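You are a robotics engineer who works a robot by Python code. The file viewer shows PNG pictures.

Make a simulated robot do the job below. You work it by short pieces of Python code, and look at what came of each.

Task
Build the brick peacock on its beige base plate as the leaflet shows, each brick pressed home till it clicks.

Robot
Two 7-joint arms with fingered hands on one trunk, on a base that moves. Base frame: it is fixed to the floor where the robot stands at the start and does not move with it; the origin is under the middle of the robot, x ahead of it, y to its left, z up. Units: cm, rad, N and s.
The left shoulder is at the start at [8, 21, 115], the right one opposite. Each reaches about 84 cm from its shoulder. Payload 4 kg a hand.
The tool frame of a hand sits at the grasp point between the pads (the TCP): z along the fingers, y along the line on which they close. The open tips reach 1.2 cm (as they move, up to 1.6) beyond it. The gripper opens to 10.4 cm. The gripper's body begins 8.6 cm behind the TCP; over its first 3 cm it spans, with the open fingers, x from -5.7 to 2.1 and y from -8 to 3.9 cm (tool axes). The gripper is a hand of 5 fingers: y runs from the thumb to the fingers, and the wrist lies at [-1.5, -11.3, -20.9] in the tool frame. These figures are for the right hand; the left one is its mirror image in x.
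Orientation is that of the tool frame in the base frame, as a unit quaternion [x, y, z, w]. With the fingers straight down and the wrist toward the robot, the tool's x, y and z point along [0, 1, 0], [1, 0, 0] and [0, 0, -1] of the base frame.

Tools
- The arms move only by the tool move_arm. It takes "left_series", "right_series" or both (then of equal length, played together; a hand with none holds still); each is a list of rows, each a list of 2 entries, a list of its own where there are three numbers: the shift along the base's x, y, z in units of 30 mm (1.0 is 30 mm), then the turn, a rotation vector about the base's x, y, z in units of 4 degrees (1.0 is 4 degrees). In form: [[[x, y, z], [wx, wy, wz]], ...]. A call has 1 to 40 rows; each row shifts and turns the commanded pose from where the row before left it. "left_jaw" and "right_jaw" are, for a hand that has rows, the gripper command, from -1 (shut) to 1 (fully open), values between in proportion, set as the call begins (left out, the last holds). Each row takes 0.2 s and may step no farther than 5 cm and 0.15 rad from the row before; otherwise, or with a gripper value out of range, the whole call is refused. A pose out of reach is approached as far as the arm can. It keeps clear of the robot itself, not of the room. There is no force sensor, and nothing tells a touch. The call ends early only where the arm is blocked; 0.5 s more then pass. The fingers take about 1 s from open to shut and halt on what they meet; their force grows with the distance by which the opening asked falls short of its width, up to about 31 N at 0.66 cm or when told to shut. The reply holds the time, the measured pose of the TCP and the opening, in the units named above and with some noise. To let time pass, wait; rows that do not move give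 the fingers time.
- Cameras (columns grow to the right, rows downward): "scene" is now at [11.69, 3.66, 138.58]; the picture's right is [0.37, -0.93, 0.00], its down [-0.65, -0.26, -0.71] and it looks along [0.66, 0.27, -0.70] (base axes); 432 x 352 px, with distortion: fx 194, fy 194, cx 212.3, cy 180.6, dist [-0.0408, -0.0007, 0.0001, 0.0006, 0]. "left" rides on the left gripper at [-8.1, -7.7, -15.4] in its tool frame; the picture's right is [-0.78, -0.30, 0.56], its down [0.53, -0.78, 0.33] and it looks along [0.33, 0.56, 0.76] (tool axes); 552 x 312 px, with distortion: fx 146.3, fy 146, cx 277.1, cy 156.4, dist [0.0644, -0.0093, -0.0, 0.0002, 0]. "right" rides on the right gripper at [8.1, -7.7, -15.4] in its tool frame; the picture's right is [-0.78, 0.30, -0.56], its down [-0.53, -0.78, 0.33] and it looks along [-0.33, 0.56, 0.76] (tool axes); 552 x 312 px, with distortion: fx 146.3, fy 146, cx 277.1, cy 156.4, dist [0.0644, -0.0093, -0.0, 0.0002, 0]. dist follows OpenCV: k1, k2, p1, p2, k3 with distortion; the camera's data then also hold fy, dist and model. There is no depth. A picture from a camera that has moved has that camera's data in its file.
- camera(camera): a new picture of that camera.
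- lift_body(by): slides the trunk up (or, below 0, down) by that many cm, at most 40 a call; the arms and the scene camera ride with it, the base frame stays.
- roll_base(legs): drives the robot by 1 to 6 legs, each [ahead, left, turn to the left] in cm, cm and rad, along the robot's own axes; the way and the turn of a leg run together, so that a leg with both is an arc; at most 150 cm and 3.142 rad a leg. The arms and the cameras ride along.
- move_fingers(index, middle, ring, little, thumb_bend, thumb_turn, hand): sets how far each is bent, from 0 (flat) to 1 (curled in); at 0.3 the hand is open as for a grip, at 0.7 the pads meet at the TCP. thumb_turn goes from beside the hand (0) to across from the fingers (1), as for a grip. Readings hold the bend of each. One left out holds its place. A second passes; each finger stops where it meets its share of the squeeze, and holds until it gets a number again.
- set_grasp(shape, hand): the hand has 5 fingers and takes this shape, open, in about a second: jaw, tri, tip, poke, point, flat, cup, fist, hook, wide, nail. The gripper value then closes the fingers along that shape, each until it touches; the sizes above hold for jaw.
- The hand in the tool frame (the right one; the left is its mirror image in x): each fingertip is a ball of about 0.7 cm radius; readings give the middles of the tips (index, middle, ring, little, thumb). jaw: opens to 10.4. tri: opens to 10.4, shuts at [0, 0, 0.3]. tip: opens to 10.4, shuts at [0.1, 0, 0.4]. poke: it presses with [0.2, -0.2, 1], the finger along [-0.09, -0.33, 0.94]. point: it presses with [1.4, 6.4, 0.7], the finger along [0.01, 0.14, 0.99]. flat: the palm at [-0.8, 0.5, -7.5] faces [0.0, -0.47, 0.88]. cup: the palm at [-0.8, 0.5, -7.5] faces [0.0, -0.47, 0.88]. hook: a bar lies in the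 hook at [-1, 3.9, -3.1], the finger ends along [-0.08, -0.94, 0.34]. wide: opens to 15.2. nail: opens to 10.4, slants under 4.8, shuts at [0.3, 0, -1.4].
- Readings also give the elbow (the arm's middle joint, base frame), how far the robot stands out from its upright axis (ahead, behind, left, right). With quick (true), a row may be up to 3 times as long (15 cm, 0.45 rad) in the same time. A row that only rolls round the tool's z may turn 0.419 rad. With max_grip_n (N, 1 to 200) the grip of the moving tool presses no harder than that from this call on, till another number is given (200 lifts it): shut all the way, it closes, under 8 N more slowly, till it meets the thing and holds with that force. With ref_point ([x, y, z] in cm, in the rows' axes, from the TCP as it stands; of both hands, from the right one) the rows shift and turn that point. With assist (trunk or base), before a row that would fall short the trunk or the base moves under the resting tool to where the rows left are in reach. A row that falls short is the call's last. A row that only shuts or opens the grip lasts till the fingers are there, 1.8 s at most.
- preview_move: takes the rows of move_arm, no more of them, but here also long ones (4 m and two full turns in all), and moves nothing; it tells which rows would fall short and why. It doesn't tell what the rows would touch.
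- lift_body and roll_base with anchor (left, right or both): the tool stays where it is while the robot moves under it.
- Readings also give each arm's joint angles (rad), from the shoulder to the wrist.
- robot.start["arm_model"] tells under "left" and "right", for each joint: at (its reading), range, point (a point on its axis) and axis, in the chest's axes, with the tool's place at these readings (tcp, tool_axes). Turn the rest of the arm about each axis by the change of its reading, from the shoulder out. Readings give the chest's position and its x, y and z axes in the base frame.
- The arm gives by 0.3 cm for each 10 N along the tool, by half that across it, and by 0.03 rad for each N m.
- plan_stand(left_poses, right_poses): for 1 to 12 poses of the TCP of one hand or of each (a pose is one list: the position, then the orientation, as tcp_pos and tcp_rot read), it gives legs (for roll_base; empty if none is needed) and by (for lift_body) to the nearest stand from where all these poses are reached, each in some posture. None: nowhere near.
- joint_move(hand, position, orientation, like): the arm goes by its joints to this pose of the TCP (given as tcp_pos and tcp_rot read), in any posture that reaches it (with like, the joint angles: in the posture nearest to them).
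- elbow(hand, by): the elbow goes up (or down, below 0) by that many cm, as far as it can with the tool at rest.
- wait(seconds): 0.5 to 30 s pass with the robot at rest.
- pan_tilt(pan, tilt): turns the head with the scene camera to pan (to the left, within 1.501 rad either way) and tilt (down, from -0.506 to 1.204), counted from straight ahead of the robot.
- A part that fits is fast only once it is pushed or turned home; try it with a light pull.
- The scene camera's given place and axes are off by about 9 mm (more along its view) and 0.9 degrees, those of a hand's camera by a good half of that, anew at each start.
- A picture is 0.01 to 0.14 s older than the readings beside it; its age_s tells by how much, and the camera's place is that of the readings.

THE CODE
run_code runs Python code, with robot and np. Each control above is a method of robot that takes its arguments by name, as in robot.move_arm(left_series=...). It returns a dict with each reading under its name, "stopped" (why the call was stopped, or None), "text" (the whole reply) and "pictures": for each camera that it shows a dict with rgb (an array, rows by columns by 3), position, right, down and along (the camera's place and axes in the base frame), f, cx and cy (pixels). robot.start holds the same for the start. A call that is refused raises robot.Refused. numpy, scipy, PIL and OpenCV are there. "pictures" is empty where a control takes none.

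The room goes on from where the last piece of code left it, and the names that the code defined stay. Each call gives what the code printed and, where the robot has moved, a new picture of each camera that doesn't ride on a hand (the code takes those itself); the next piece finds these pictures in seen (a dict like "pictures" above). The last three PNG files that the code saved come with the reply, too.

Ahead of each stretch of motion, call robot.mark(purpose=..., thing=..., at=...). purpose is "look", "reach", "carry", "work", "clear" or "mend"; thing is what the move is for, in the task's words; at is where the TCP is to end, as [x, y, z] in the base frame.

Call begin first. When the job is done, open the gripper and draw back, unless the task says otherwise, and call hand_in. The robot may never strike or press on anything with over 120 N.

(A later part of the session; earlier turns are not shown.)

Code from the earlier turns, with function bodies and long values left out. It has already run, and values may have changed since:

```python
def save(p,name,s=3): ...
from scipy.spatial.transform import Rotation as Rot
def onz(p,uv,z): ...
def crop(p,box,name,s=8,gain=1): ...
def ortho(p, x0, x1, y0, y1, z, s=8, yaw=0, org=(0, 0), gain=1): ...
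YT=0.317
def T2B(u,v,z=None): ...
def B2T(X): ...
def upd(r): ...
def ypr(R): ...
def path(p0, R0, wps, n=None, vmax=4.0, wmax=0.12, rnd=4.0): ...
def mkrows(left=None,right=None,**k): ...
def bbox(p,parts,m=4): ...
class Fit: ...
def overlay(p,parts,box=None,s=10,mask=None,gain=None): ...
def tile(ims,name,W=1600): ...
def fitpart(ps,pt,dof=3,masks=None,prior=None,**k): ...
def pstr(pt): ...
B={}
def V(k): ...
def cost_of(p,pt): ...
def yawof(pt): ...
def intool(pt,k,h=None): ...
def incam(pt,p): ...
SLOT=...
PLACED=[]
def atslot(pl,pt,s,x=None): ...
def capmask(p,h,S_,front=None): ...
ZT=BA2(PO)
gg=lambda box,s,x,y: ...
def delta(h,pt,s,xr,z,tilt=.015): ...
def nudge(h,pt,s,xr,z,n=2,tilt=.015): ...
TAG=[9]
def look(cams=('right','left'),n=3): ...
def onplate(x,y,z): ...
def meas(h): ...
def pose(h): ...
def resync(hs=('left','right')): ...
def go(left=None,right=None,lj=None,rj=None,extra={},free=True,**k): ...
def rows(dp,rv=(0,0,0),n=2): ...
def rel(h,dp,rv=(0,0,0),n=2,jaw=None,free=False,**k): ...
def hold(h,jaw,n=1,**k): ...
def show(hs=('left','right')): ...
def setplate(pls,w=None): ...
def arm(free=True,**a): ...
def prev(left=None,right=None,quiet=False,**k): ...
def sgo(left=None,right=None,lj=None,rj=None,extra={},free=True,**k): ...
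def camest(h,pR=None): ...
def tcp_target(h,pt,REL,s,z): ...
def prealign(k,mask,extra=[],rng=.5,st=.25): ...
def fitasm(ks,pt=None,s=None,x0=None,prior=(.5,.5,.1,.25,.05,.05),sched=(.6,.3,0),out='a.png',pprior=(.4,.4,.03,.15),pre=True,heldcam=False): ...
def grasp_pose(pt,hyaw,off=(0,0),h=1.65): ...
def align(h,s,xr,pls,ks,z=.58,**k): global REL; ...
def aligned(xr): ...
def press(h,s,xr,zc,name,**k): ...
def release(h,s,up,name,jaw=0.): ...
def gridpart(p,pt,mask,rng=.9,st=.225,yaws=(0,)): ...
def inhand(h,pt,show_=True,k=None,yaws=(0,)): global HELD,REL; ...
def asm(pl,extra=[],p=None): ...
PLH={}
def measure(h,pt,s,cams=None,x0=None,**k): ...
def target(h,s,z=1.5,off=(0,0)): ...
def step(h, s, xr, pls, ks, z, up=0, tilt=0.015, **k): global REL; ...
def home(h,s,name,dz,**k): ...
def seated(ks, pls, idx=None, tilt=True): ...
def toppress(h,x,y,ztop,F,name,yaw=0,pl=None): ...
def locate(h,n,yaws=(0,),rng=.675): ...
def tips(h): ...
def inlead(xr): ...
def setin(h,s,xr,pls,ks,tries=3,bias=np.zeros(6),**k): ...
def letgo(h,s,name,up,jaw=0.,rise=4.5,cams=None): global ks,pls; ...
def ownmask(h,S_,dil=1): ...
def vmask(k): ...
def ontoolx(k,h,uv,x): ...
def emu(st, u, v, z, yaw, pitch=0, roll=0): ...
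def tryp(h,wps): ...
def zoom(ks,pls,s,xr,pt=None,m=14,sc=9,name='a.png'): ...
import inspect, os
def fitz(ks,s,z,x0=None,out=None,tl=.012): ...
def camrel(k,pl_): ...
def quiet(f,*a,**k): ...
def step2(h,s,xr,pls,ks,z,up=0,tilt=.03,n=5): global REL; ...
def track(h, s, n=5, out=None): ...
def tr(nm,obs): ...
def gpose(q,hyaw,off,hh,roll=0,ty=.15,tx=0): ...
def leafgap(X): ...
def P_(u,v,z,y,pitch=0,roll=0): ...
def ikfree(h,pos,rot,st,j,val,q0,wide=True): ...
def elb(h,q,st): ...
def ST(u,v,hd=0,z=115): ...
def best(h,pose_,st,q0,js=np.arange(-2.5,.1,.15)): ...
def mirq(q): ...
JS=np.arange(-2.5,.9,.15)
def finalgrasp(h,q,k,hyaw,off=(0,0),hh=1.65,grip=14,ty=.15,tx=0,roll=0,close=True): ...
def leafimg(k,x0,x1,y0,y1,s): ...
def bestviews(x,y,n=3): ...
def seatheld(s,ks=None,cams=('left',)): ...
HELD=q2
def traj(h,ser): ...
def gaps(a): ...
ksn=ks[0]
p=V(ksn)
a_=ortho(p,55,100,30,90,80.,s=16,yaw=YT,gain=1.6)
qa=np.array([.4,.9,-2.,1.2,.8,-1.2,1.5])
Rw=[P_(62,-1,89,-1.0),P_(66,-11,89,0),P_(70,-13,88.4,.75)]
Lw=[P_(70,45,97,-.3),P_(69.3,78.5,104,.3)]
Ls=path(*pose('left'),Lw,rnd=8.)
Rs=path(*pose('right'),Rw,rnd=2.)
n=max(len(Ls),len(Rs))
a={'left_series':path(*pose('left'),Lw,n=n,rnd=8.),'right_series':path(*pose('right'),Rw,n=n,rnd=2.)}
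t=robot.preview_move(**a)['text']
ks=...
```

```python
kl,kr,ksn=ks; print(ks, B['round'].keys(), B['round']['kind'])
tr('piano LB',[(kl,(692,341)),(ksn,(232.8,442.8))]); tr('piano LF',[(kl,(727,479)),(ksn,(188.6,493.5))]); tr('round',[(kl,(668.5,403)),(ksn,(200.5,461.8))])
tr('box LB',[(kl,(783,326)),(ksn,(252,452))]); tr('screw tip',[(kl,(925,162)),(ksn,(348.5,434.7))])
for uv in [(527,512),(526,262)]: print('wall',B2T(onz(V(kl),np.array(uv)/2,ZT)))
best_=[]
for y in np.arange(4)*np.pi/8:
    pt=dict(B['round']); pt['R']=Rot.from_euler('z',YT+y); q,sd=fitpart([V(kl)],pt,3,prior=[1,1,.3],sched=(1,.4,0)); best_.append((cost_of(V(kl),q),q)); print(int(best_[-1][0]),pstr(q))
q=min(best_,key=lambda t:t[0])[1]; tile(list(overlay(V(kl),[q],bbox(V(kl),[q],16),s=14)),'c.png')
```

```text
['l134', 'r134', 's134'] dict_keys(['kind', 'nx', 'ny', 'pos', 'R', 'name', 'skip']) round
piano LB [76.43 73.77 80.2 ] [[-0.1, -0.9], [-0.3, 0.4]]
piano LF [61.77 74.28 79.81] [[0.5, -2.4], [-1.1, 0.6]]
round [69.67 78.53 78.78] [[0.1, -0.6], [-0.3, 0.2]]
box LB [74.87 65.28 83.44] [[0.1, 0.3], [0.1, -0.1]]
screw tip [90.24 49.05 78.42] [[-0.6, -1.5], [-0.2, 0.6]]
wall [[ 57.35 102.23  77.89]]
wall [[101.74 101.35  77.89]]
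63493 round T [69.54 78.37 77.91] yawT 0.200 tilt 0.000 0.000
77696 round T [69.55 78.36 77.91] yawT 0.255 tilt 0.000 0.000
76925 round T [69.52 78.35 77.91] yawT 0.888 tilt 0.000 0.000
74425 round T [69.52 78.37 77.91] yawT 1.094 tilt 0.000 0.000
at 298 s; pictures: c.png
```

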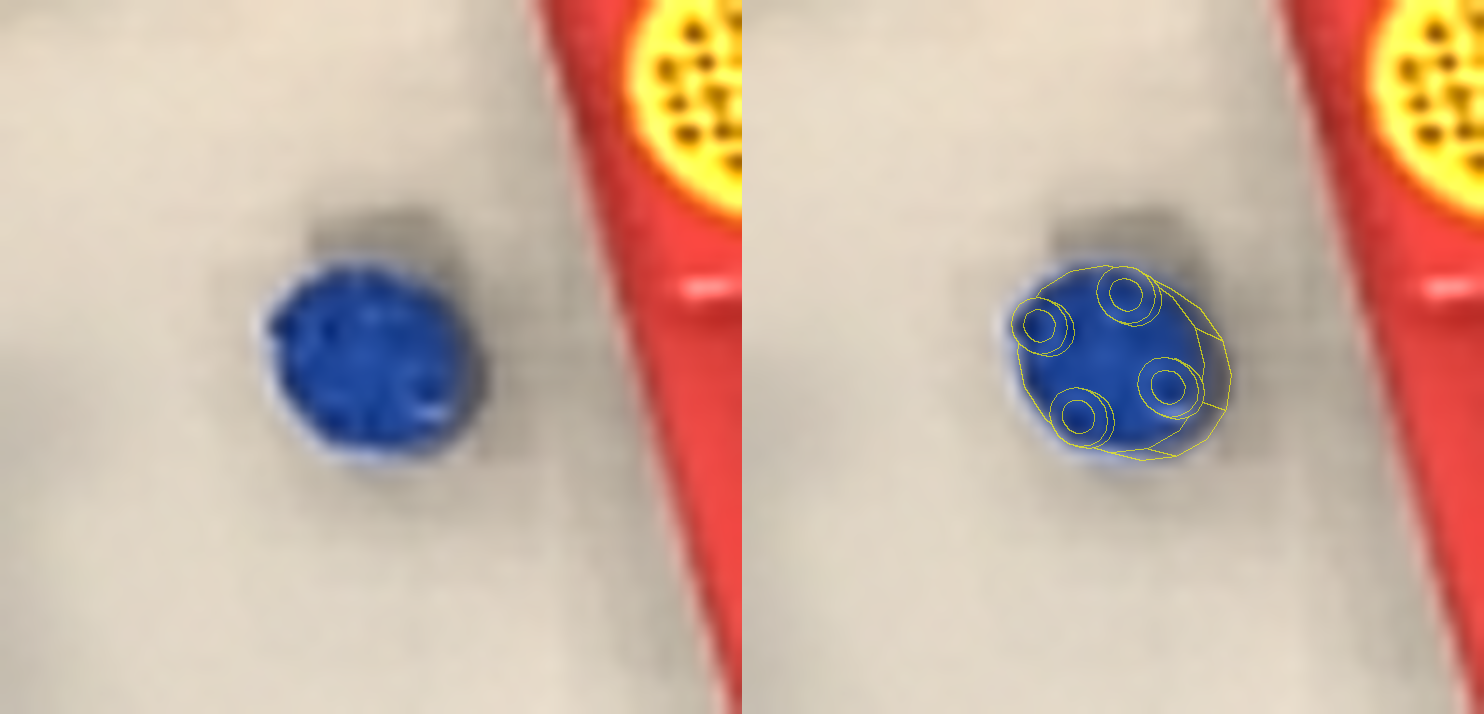

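```python
B['round']=q
r=upd(robot.lift_body(by=-19,anchor='right')); print(r['stopped'], r['text'][r['text'].find('head pan'):][:300])
resync(); show()
k=look(('left',),n=8)[0]; m=vmask(k); best_=[]
for y in np.arange(4)*np.pi/8:
    pt=dict(B['round']); pt['R']=Rot.from_euler('z',YT+y+.2); q,sd=fitpart([V(k)],pt,3,masks=[m],prior=[1,1,.3],sched=(1,.4,0)); best_.append((cost_of(V(k),q),q)); print(int(best_[-1][0]),pstr(q))
q=min(best_,key=lambda t:t[0])[1]; tile(list(overlay(V(k),[q],bbox(V(k),[q],12),s=12,mask=m,gain=2.5)),'c.png')
```

```text
None head pan, tilt: [0.382, 0.773]
left T [69.09 78.74 84.84] yprT [0.296, -0.005, 0.002] w 5.23 q [ 0.97  0.99  0.62  0.79  0.06 -1.38 -1.14] elbT [ 53.49  47.15 101.33]
right T [ 69.99 -12.92  88.23] yprT [0.742, -0.0, 0.0] w 5.27 q [-0.17  0.15  0.53  2.11  0.52 -1.87 -0.86] elbT [ 41.81 -12.69  89.24]
t 301.4 baseT [31.19  7.07] 0.323 chest z 119.01
78096 round T [69.5  78.47 77.91] yawT 0.249 tilt 0.000 0.000
77996 round T [69.5  78.47 77.91] yawT 0.250 tilt 0.000 0.000
186268 round T [69.5  78.47 77.91] yawT 0.897 tilt 0.000 0.000
78143 round T [69.51 78.47 77.91] yawT 1.820 tilt 0.000 0.000
at 301 s; pictures: scene, c.png
```

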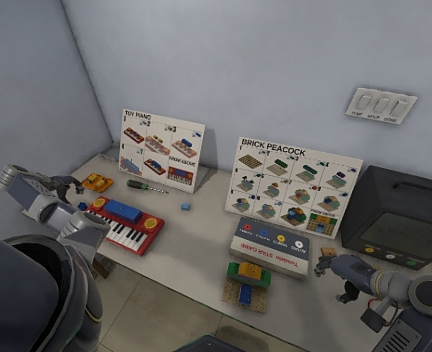

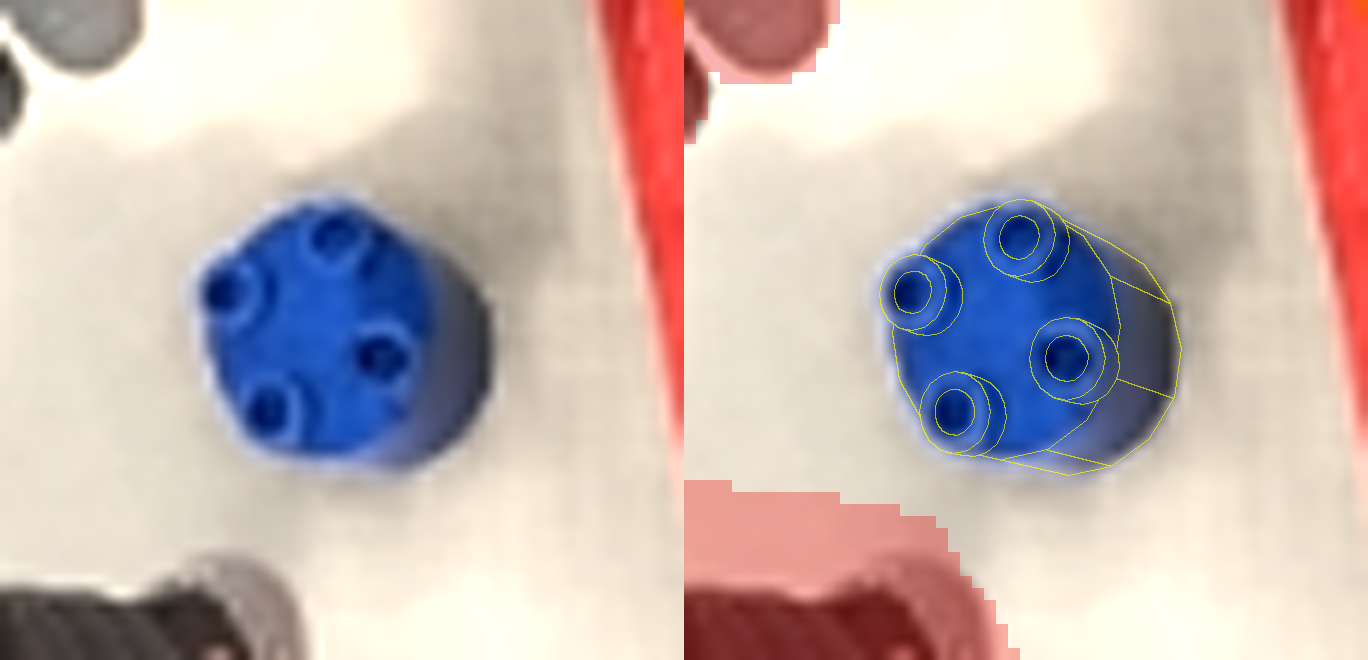

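```python
q['R']=Rot.from_euler('z',YT+.25); B['round']=q
pg,Rg=gpose(q,.45,(0,0),1.8,0,.2)
W=[(pg+[0,0,3],Rg),(pg,Rg),(pg+[0,0,9],Rg),P_(64,35,91,-.3),P_(60.8,7,88,-1.02),P_(60.8,7,83,-1.02)]
print(tryp('left',W)); ok=prev(left=W); print(ok)
if ok:
    robot.mark(purpose='reach',thing='round blue brick',at=list(pg))
    sgo(left=[(pg+[0,0,2.5],Rg),(pg,Rg)],vmax=1.3,rnd=.5)
    q,k=locate('left','round',(0,)); print(intool(q,k)[0],tips('left')); show(('left',))
```

```text
ok
True
   left read-cmd T [-0.01 -0.14  0.08] [0.001, -0.003, -0.003] w 5.23
l136 round T [69.5  78.47 77.91] yawT 0.250 tilt 0.000 0.000 -> round T [69.58 78.35 77.82] yawT 0.245 tilt 0.000 0.000
[-0.04 -0.12  1.97] [-0.88  3.29  0.36  0.95  3.4   0.37 -0.02 -3.46  0.29]
left T [69.65 78.46 79.79] yprT [0.697, 0.002, -0.001] w 5.23 q [ 0.84  0.83  0.67  0.91 -0.04 -1.11 -0.75] elbT [53.75 42.74 97.49]
t 303.8 baseT [31.19  7.07] 0.323 chest z 119.02
at 304 s; pictures: scene, c.png
```

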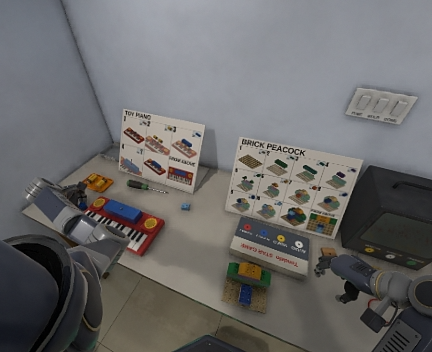

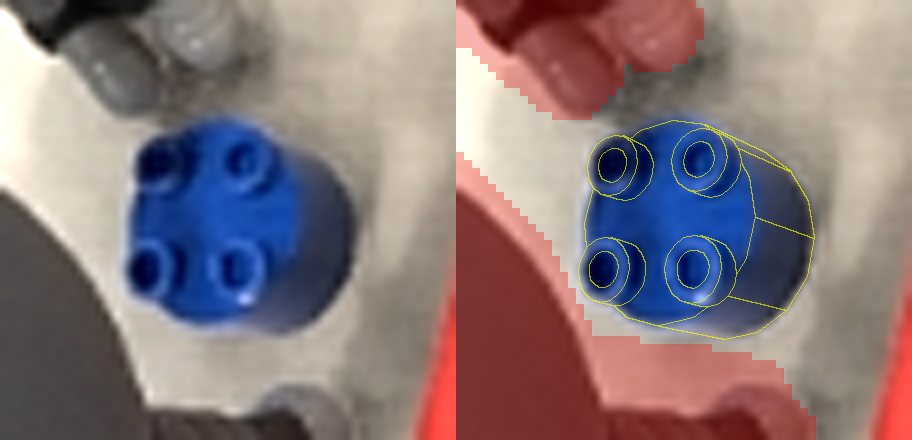

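```python
B['round']=q
rel('left',[0,0,-.15],n=1,jaw=-1,max_grip_n=14); hold('left',-1,n=1); hold('left',-1,n=2)
inhand('left',q,yaws=(0,.1,-.1)); show(('left',))
k='l%d'%(TAG[0]-1); q=dict(HELD); q['pos']=np.r_[HELD['pos'][:2],77.86]; q['R']=Rot.from_euler('z',yawof(HELD))
q,sd=fitpart([V(k)],q,3,masks=[vmask(k)],prior=[1,1,.15],sched=(.5,.3,0)); print(pstr(q),intool(q,k)[0])
```

```text
left read-cmd T [-0.   -0.11  0.21] [0.0, -0.002, -0.002] w 3.98
   left read-cmd T [-0.01 -0.09  0.22] [0.0, -0.002, -0.002] w 2.49
   left read-cmd T [-0.01 -0.1   0.21] [0.0, -0.002, -0.002] w 2.49
l137 round T [69.59 78.37 77.89] yawT 0.241 tilt 0.007 -0.000 in tool [-0.02 -0.1   1.91] tips [-0.75  1.83  0.43  0.75  1.72  0.45 -0.01 -2.28  0.28]
left T [69.64 78.45 79.8 ] yprT [0.697, 0.002, -0.001] w 2.49 q [ 0.84  0.83  0.67  0.9  -0.04 -1.11 -0.75] elbT [54.18 42.91 97.98]
t 306.1 baseT [31.19  7.07] 0.323 chest z 119.02
round T [69.6  78.4  77.86] yawT 0.242 tilt 0.000 0.000 [-0.01 -0.07  1.94]
at 306 s; pictures: scene, b.png
```

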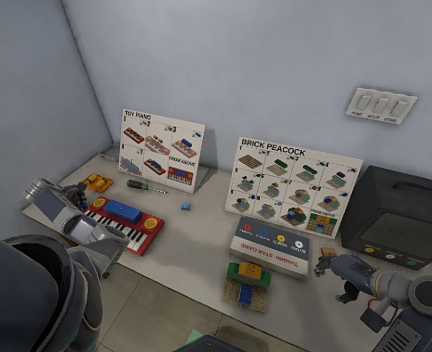

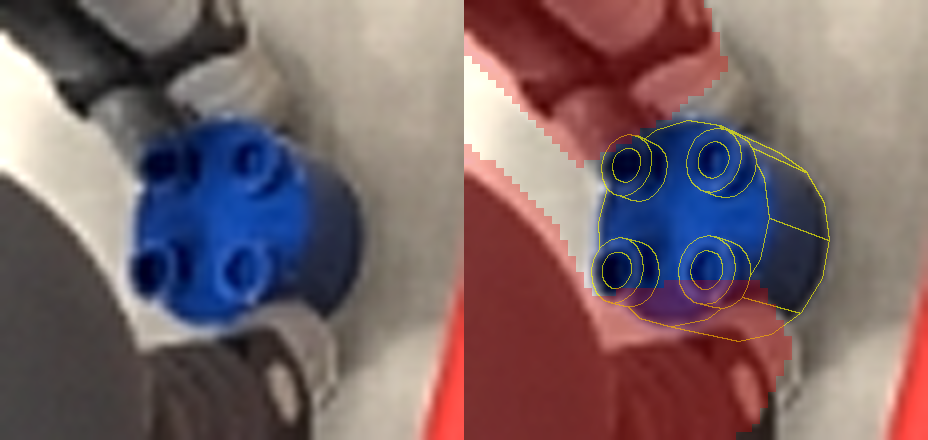

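```python
HELD=q; HELD['flip']=-np.pi/2; REL=incam(q,V(k))
ph,Rh=target('left','round',1.4); p0,R0=pose('left'); print(B2T(ph),ypr(Rh)-[YT,0,0])
Lw=[(p0+[0,0,10.5],R0),P_(64,35,91,-.3),(ph+T2B(-.3,0,4),Rh),(ph,Rh)]
print(prev(left=Lw+[(ph-[0,0,2.5],Rh)],rnd=3.))
for p_,R_ in traj('left',mkrows(Lw,None,rnd=3.)['left_series'])[:8]: print(B2T(p_),end='')
robot.mark(purpose='carry',thing='round blue brick',at=list(ph-[0,0,1.4]))
sgo(left=Lw,rnd=3.); show()
xr,pls,ks=track('left','round',out='a.png')
```

```text
[60.95  6.92 85.61] [-1.02  0.   -0.  ]
True
[69.65 78.55 81.29][69.65 78.55 84.69][69.62 78.27 88.57][69.19 75.01 90.16][68.69 71.13 90.24][68.19 67.25 90.32][67.68 63.37 90.41][67.18 59.49 90.49]   left read-cmd T [ 0.11 -0.13 -0.08] [-0.005, -0.003, 0.007] w 2.48
left T [61.06  6.79 85.53] yprT [-1.01, 0.006, -0.001] w 2.48 q [-0.46 -0.09 -0.09  2.2   0.27 -1.52 -0.4 ] elbT [34.88 30.28 89.3 ]
right T [ 69.73 -13.09  88.09] yprT [0.742, -0.001, 0.002] w 5.27 q [-0.17  0.15  0.53  2.11  0.52 -1.87 -0.85] elbT [ 41.87 -12.59  89.01]
t 311.8 baseT [31.19  7.07] 0.323 chest z 118.98
['l138', 'r138'] plate T [64.    7.31 77.86] yawT 0.099 tilt 0.000 0.000 cam [-13.19   2.71  22.8 ] 
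 free  [0.096, -0.046, 1.424, -0.003, 0.018, 0.001] 
 rigid [0.135, -0.073, 1.34, 0.006, -0.0, -0.003] 
 fixz  [0.162, -0.06, 1.34, 0.005, 0.004, -0.0] 
 tips [-0.88  1.7   0.41  0.75  1.72  0.45 -0.01 -2.28  0.28]
at 312 s; pictures: scene, a.png
```

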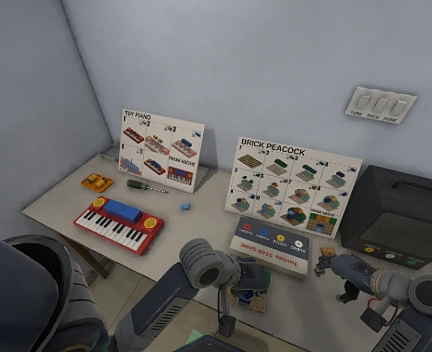

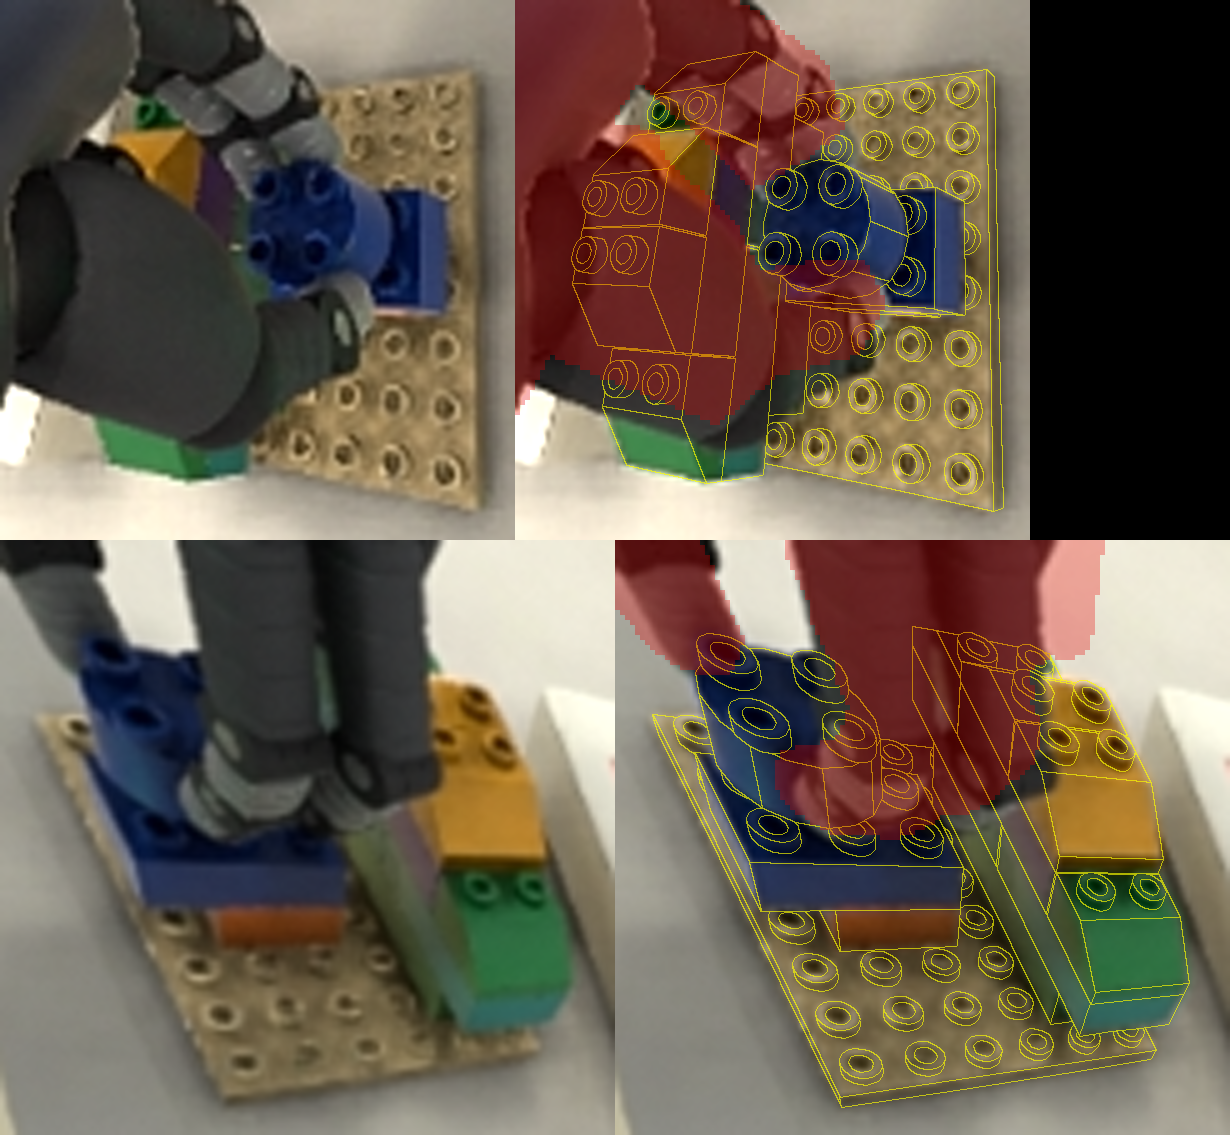

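```python
xr,pls=quiet(fitz,ks,'round',1.40,xr); print(xr); REL=incam(atslot(pls[0],HELD,'round',xr),V(ks[0]))
d=B['plate']['R'].apply([-.06,0.0,-.72])
arm(False,left_series=rows(d*[1,1,.4],n=1)+rows(d*[0,0,.6],n=2))
xr,pls,ks=track('left','round')
```

```text
[ 0.11 -0.07  0.    1.4   0.    0.  ]
   left read-cmd T [-0.06  0.1   0.13] [-0.001, -0.001, 0.005] w 2.48
['l139', 'r139'] plate T [63.95  7.37 77.95] yawT 0.099 tilt 0.000 0.000 cam [-13.31   2.85  22.2 ] 
 free  [-0.009, 0.093, 0.809, -0.019, 0.016, 0.005] 
 rigid [-0.004, 0.078, 0.794, 0.002, 0.005, 0.002] 
 fixz  [0.043, 0.073, 0.794, -0.015, 0.001, -0.003] 
 tips [-0.88  1.7   0.41  0.75  1.72  0.45 -0.01 -2.28  0.28]
at 313 s; pictures: scene
```

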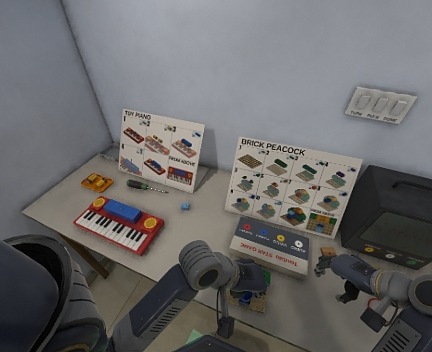

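```python
d=B['plate']['R'].apply([-.01,-.06,-.25])
arm(False,left_series=rows(d,(0,0,.008),n=2))
xr,pls,ks=track('left','round')
```

```text
left read-cmd T [ 0.05 -0.04  0.12] [-0.001, -0.001, -0.003] w 2.48
['l140', 'r140'] plate T [64.02  7.29 77.87] yawT 0.100 tilt 0.000 0.000 cam [-13.31   2.71  21.93] 
 free  [-0.055, -0.053, 0.539, -0.013, 0.022, 0.051] 
 rigid [-0.026, -0.067, 0.561, 0.002, 0.004, 0.002] 
 fixz  [-0.025, -0.083, 0.561, -0.022, 0.001, -0.001] 
 tips [-0.88  1.7   0.41  0.75  1.72  0.45 -0.01 -2.28  0.28]
at 313 s; pictures: scene
```

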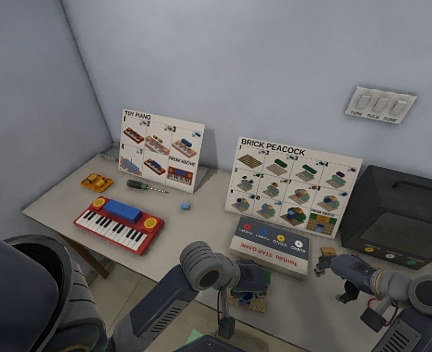

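```python
d=B['plate']['R'].apply([.015,.045,-.06])
arm(False,left_series=rows(d,(0,0,.014),n=2))
xr,pls,ks=track('left','round')
```

```text
left read-cmd T [0.07 0.15 0.16] [0.001, 0.001, -0.004] w 2.48
['l141', 'r141'] plate T [64.05  7.33 77.87] yawT 0.098 tilt 0.000 0.000 cam [-13.32   2.64  21.99] 
 free  [-0.038, 0.062, 0.583, 0.002, 0.02, 0.015] 
 rigid [-0.015, 0.049, 0.573, 0.017, 0.006, 0.004] 
 fixz  [-0.02, 0.059, 0.573, 0.005, 0.012, 0.006] 
 tips [-0.88  1.7   0.41  0.75  1.72  0.45 -0.01 -2.28  0.28]
at 314 s; pictures: scene
```

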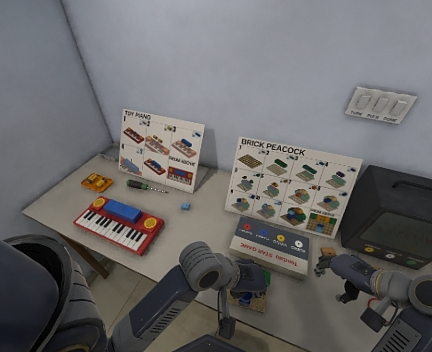

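```python
arm(False,left_series=rows(B['plate']['R'].apply([.01,-.015,-.36]),n=3))
xr,pls,ks=track('left','round')
for z in (.43,.33): x_,p_=quiet(fitz,ks,'round',z); print(z,np.round(x_,3).tolist())
```

```text
left read-cmd T [0.07 0.01 0.08] [-0.003, 0.0, -0.004] w 2.49
['l142', 'r142'] plate T [64.05  7.25 77.82] yawT 0.103 tilt 0.000 0.000 cam [-13.23   2.71  21.6 ] 
 free  [0.0, 0.03, 0.276, 0.019, 0.022, 0.027] 
 rigid [0.059, 0.013, 0.213, 0.011, 0.004, 0.003] 
 fixz  [0.136, -0.004, 0.213, 0.0, 0.002, 0.001] 
 tips [-0.88  1.7   0.41  0.75  1.72  0.45 -0.01 -2.28  0.28]
0.43 [0.116, -0.124, -0.018, 0.43, -0.003, 0.001]
0.33 [0.152, -0.072, 0.011, 0.33, -0.001, 0.007]
at 315 s; pictures: scene
```

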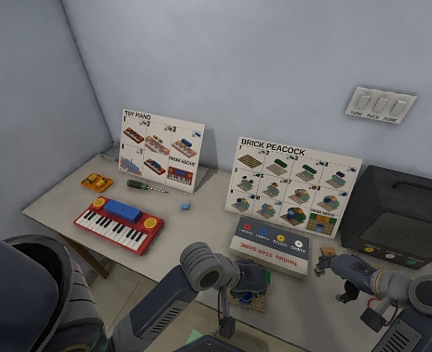

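```python
ks=look(('left','right'),n=10)
x_,p_=fitasm(ks,HELD,'round',np.array([0.02,0.02,0,.28,0,0]),out=None,prior=(.3,.3,.1,.25,.015,.015))
ims=[]
for k,pl_ in zip(ks,p_):
    p=V(k); q=atslot(pl_,HELD,'round',x_); ims+=list(overlay(p,asm(pl_,[(q,SLOT['round'][2])],p),bbox(p,[q],12),s=11,mask=vmask(k),gain=3.2))
tile(ims,'a.png',1500)
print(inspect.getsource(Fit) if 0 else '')
```

```text
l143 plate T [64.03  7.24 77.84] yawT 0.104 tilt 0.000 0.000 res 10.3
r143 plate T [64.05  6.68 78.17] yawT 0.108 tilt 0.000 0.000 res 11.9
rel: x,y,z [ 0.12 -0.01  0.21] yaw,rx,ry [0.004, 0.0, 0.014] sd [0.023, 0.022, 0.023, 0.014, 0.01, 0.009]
at 315 s; pictures: none, as the robot has not moved
```

View /workdir/runs/start0/a.png

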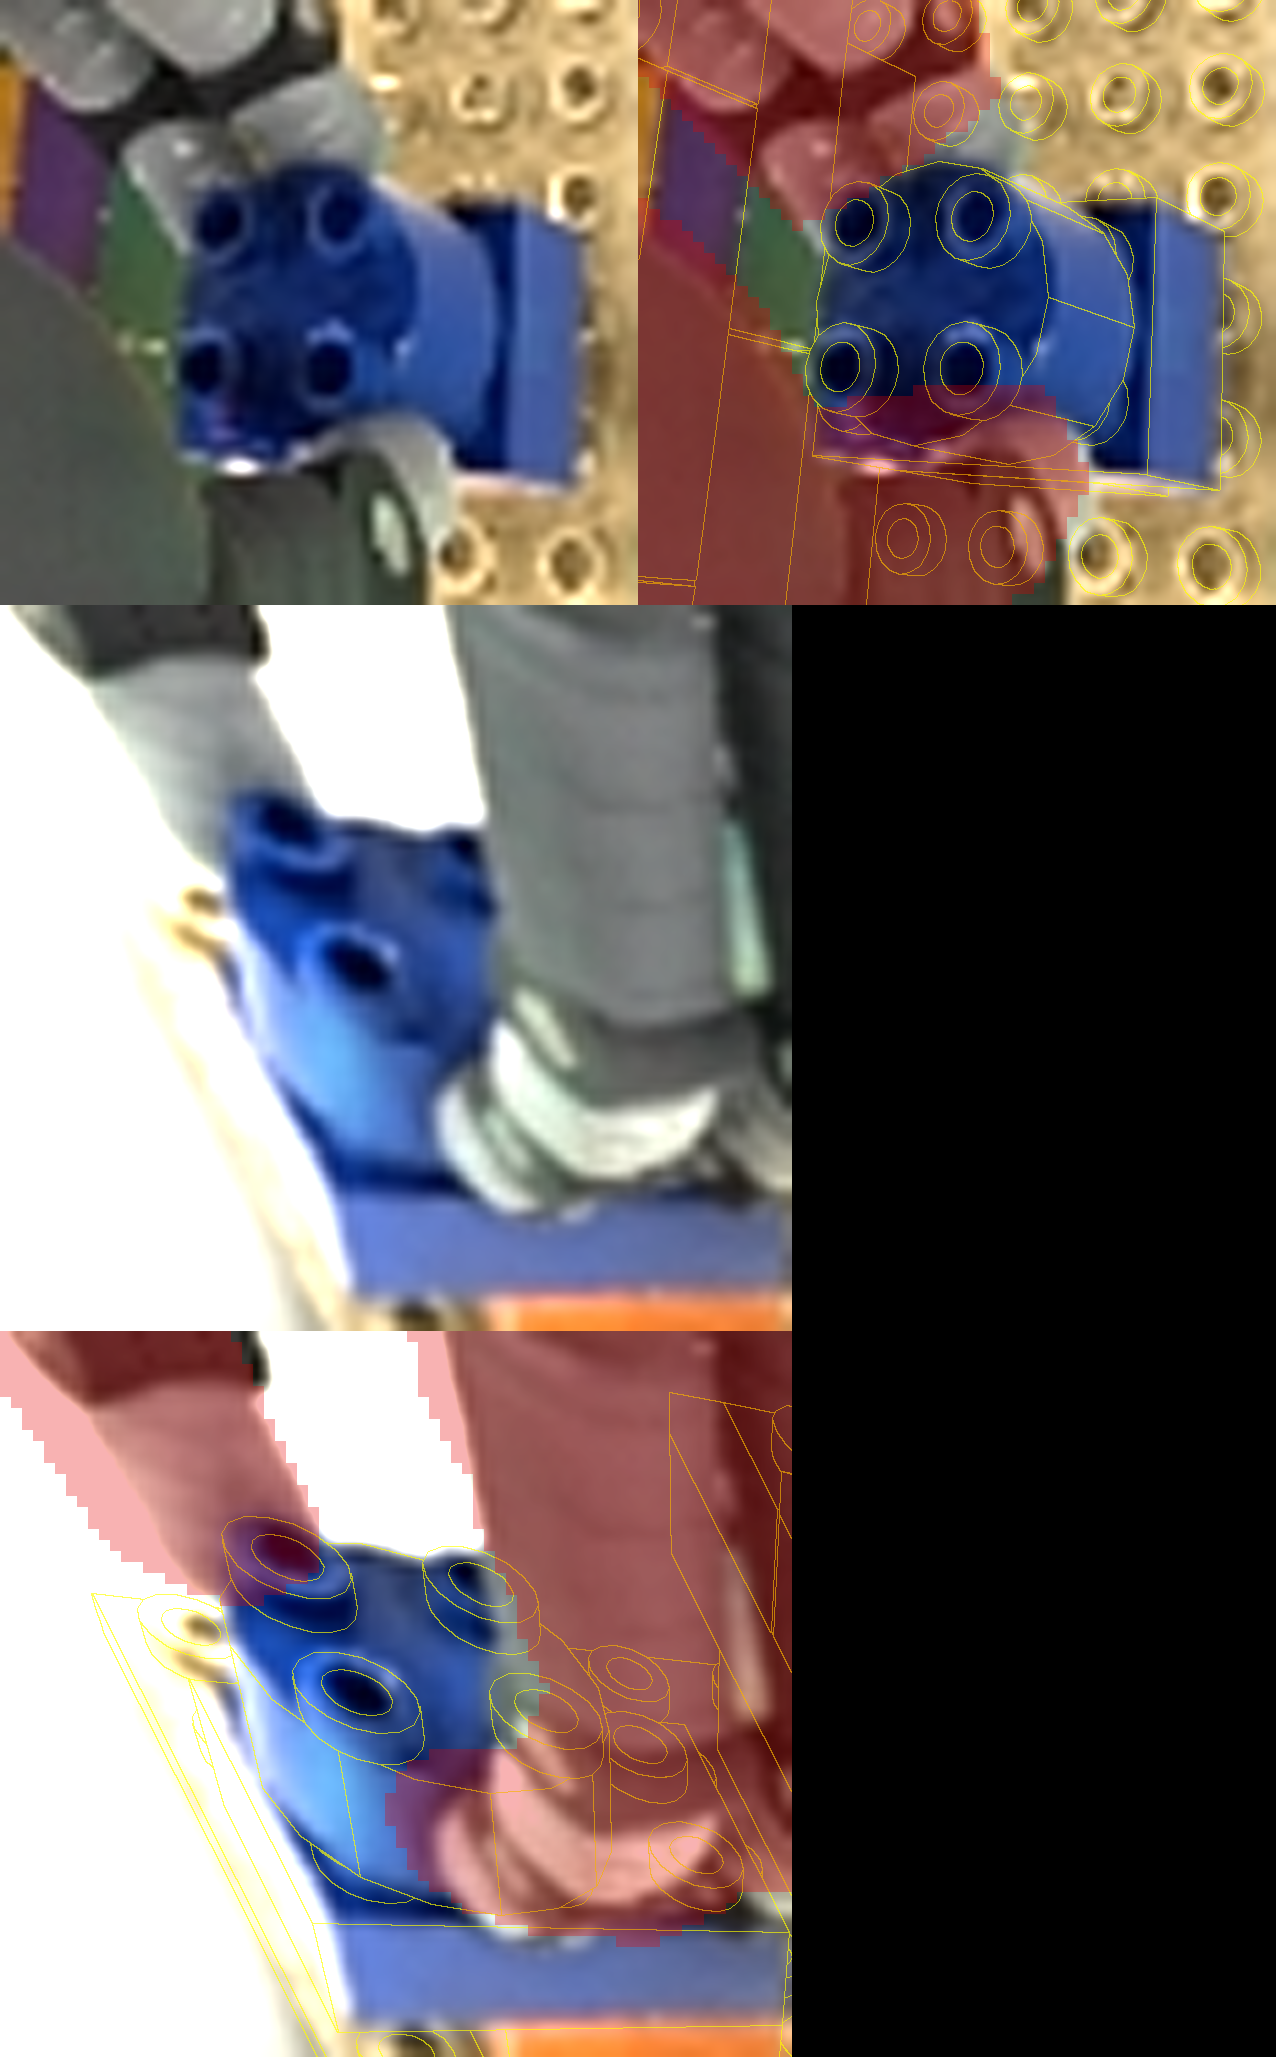

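```python
robot.mark(purpose='work',thing='round blue brick, pressed home',at=list(pose('left')[0]-[0,0,.3]))
arm(False,left_series=rows([0,0,-.25],n=2))
xr,pls,ks=track('left','round',out='a.png'); print(pstr(pls[1]))
```

```text
left read-cmd T [0.21 0.07 0.38] [-0.003, 0.0, -0.002] w 2.48
['l144', 'r144'] plate T [64.07  7.35 77.8 ] yawT 0.106 tilt 0.000 0.000 cam [-13.26   2.74  21.54] 
 free  [0.092, 0.019, 0.186, 0.0, 0.019, 0.015] 
 rigid [0.041, 0.01, 0.17, 0.011, 0.002, 0.003] 
 fixz  [0.041, 0.046, 0.171, 0.01, 0.013, 0.004] 
 tips [-0.88  1.7   0.41  0.8   1.66  0.3  -0.01 -2.28  0.28]
plate T [64.21  6.92 77.89] yawT 0.103 tilt 0.000 0.000
at 315 s; pictures: scene, a.png
```

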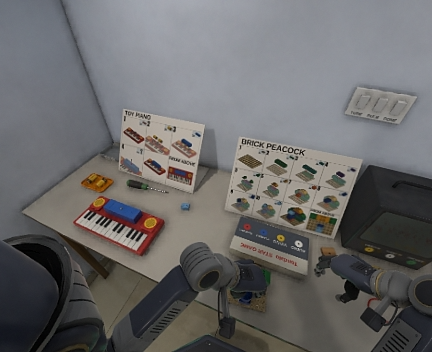

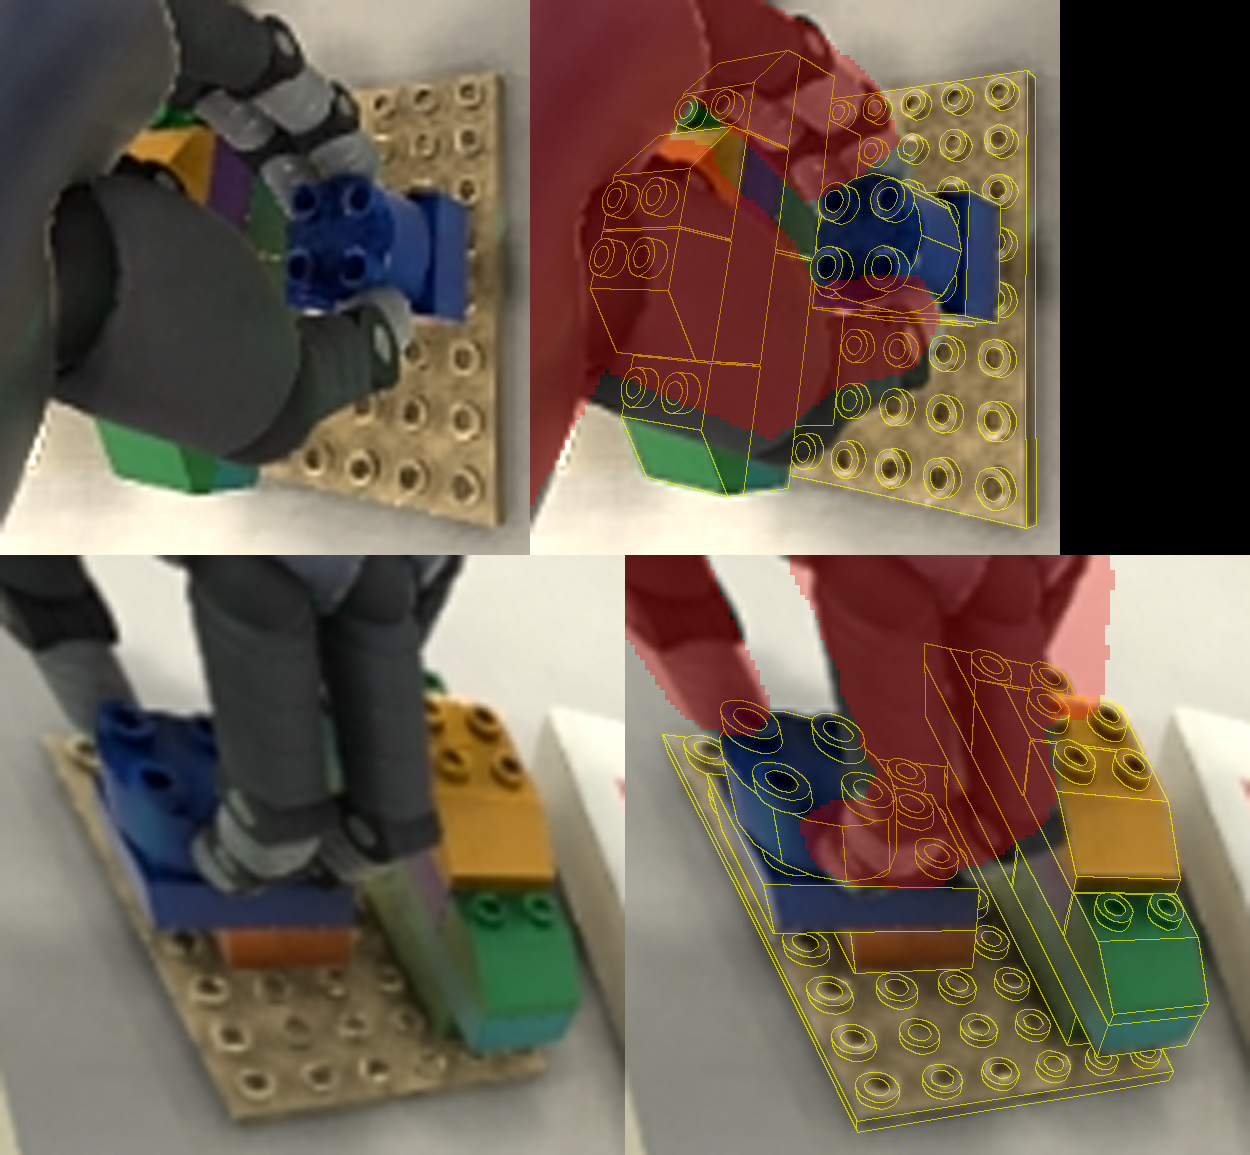

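```python
xr,pls,ks=home('left','round','round blue brick',.95); print(tips('left')); print(camrel(ks[0],pls[0]))
x,pls,ks=seatheld('round',cams=('left','right'))
```

```text
left read-cmd T [0.18 0.07 0.99] [-0.01, -0.011, -0.004] w 2.0
l145 plate T [64.08  7.29 77.87] yawT 0.103 tilt 0.000 0.000 res 10.6
r145 plate T [64.01  6.74 78.1 ] yawT 0.105 tilt 0.000 0.000 res 11.7
rel: x,y,z [ 0.1   0.   -0.14] yaw,rx,ry [0.001, 0.003, 0.037] sd [0.028, 0.026, 0.027, 0.011, 0.013, 0.013]
in-hand shift [-0.05 -0.04 -0.02] [-0.003, 0.047, -0.001]
[-0.88  1.61  0.37  0.91  1.59  0.25 -0.13 -2.05  0.32]
[-13.4    2.83  21.08]
res [10.3, 11.9]
   round [-0.035, -0.003, 0.017] sd [0.023, 0.01, 0.008]
at 317 s; pictures: scene, a.png
```

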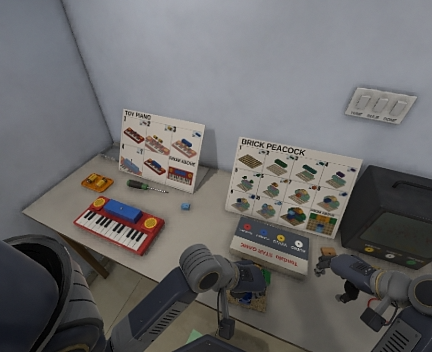

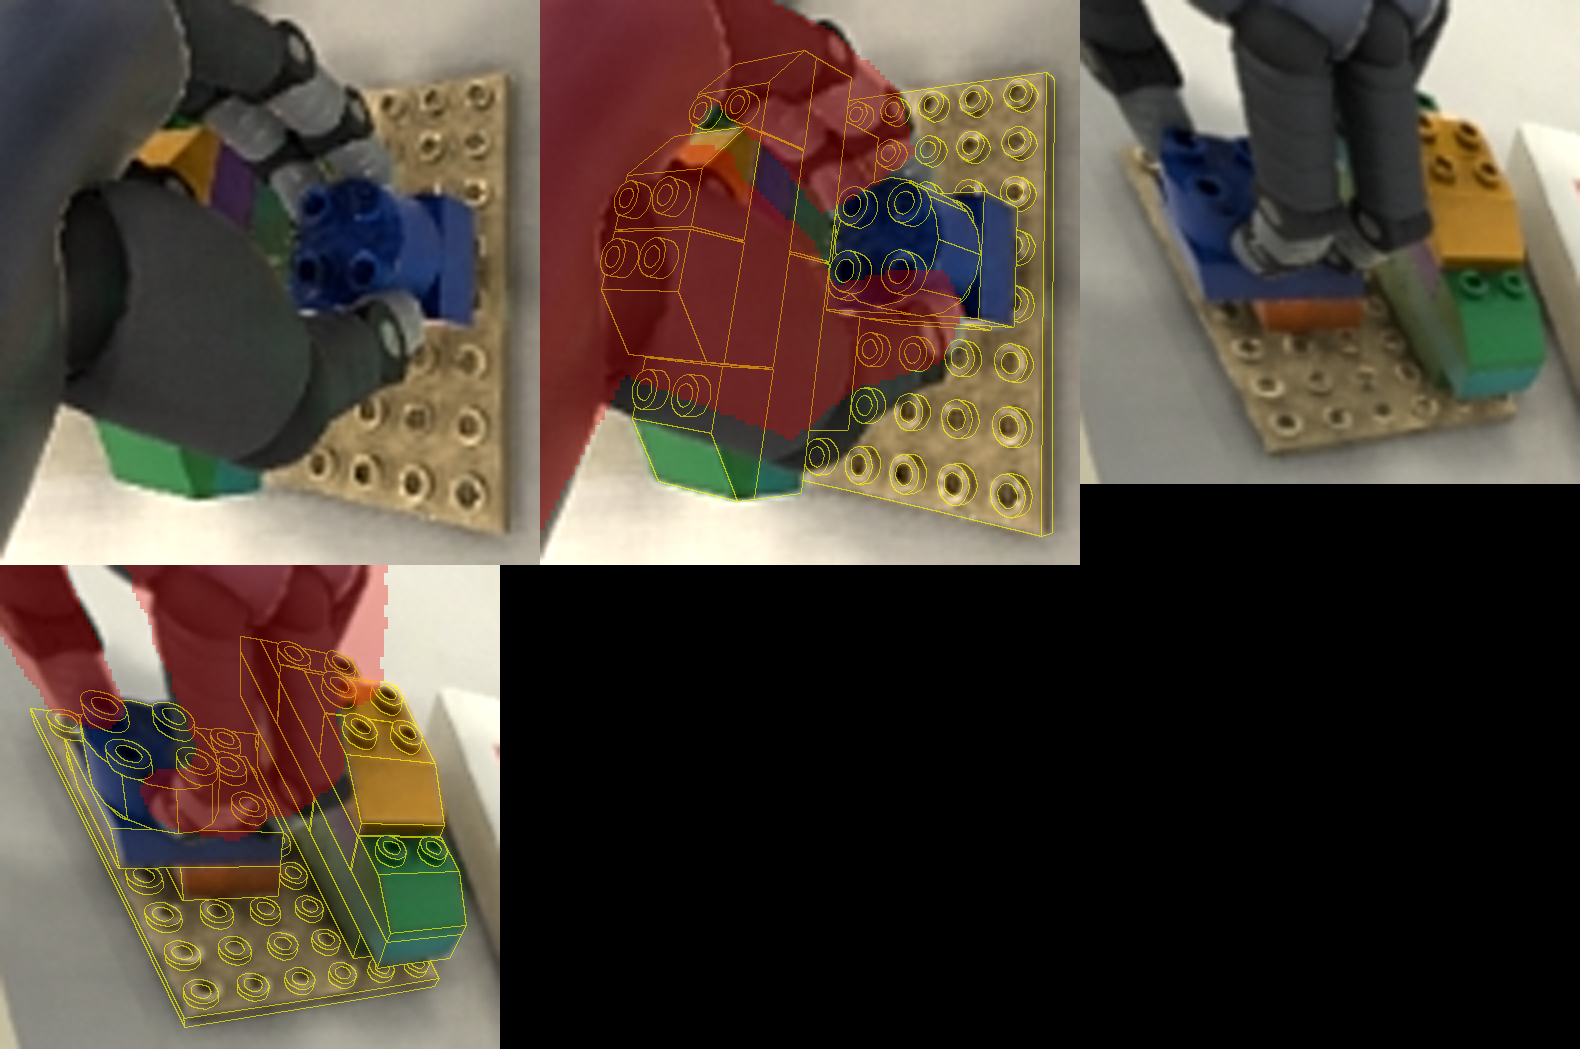

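```python
x=letgo('left','round','round blue brick',.5,jaw=0.,rise=5.5)
x=seated(ks,pls,[len(PLACED)-3,len(PLACED)-2,len(PLACED)-1])
show(); print(pstr(B['plate'])); print(PLH)
for k in ('l112','r100','l119'):
    q,sd=fitpart([V(k)],B['lblue'],3,prior=[1,1,.3],sched=(1,.4,0)) if k!='l119' else (q,0); print(k,pstr(q))
```

```text
left read-cmd T [0.   0.03 0.5 ] [-0.005, -0.002, -0.005] w 2.05
   left read-cmd T [0.02 0.08 0.01] [0.001, 0.001, -0.002] w 5.23
   left read-cmd T [-0.21  0.14  0.22] [0.001, -0.001, -0.002] w 5.23
l147 plate T [64.02  7.3  77.89] yawT 0.107 tilt 0.000 0.000 res 8.8
r147 plate T [64.24  6.97 77.93] yawT 0.106 tilt 0.000 0.000 res 11.4
res [8.8, 11.3]
   round [-0.024, -0.003, 0.008] sd [0.019, 0.007, 0.005]
res [8.8, 11.4]
   orange [0.044, -0.033, 0.008] sd [0.056, 0.009, 0.024]
   blue [0.022, -0.001, -0.003] sd [0.021, 0.006, 0.005]
   round [-0.015, -0.003, 0.004] sd [0.02, 0.007, 0.006]
left T [60.73  6.99 89.21] yprT [-0.994, 0.003, 0.001] w 5.23 q [-0.46  0.01 -0.1   2.28  0.26 -1.68 -0.33] elbT [37.55 28.57 89.05]
right T [ 69.73 -13.09  88.1 ] yprT [0.742, -0.001, 0.002] w 5.27 q [-0.17  0.15  0.53  2.11  0.52 -1.87 -0.85] elbT [ 41.87 -12.59  89.01]
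t 320.4 baseT [31.19  7.07] 0.323 chest z 118.97
plate T [64.13  7.13 77.89] yawT 0.107 tilt 0.000 0.000
{'right': array([ 0.16, -0.12,  0.03]), 'left': array([-0.16,  0.12,  0.  ])}
l112 lblue T [86.04 38.15 77.91] yawT -2.919 tilt 0.000 0.000
r100 lblue T [86.11 38.15 77.91] yawT -2.947 tilt 0.000 0.000
l119 lblue T [86.11 38.15 77.91] yawT -2.947 tilt 0.000 0.000
at 320 s; pictures: scene, a.png
```

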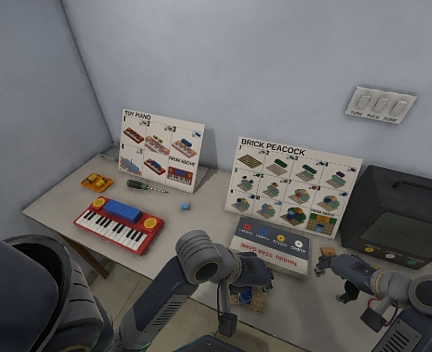

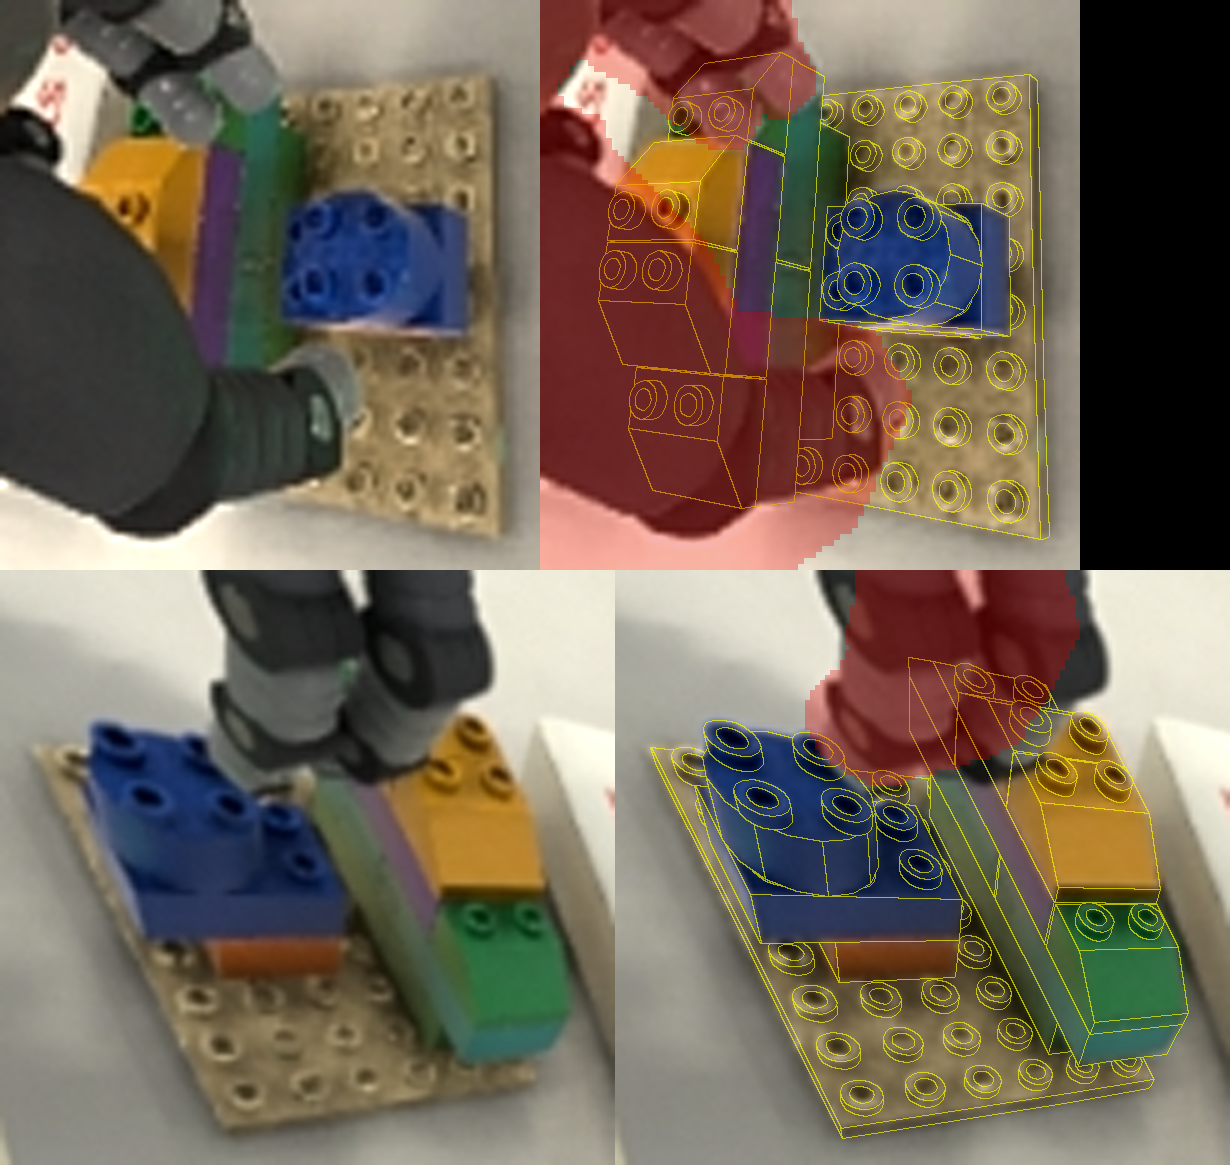

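```python
resync(('left',))
B['lblue']['pos']=T2B(86.07,38.15,ZT); B['lblue']['R']=Rot.from_euler('z',YT-2.93)
pg,Rg=gpose(B['lblue'],-np.pi/2,(.3,0),1.45); print(B2T(pg),ypr(Rg)-[YT,0,0])
Lw=[P_(68,20,90.5,-.3),P_(80,33,89,1.0),(pg+[0,0,6],Rg),(pg+[0,0,3],Rg)]
back=[(pg+[0,0,7],Rg),P_(78,31,90,.7),P_(67,18,91,-.6),P_(60.8,7,90.5,-1.464),P_(60.8,7,84.5,-1.464)]
print(prev(left=Lw+[(pg,Rg)],rnd=3.))
print(tryp('left',Lw+[(pg,Rg)]+back))
```

```text
[85.75 38.23 79.34] [ 1.78 -0.    0.  ]
True
ok
at 320 s; pictures: scene
```

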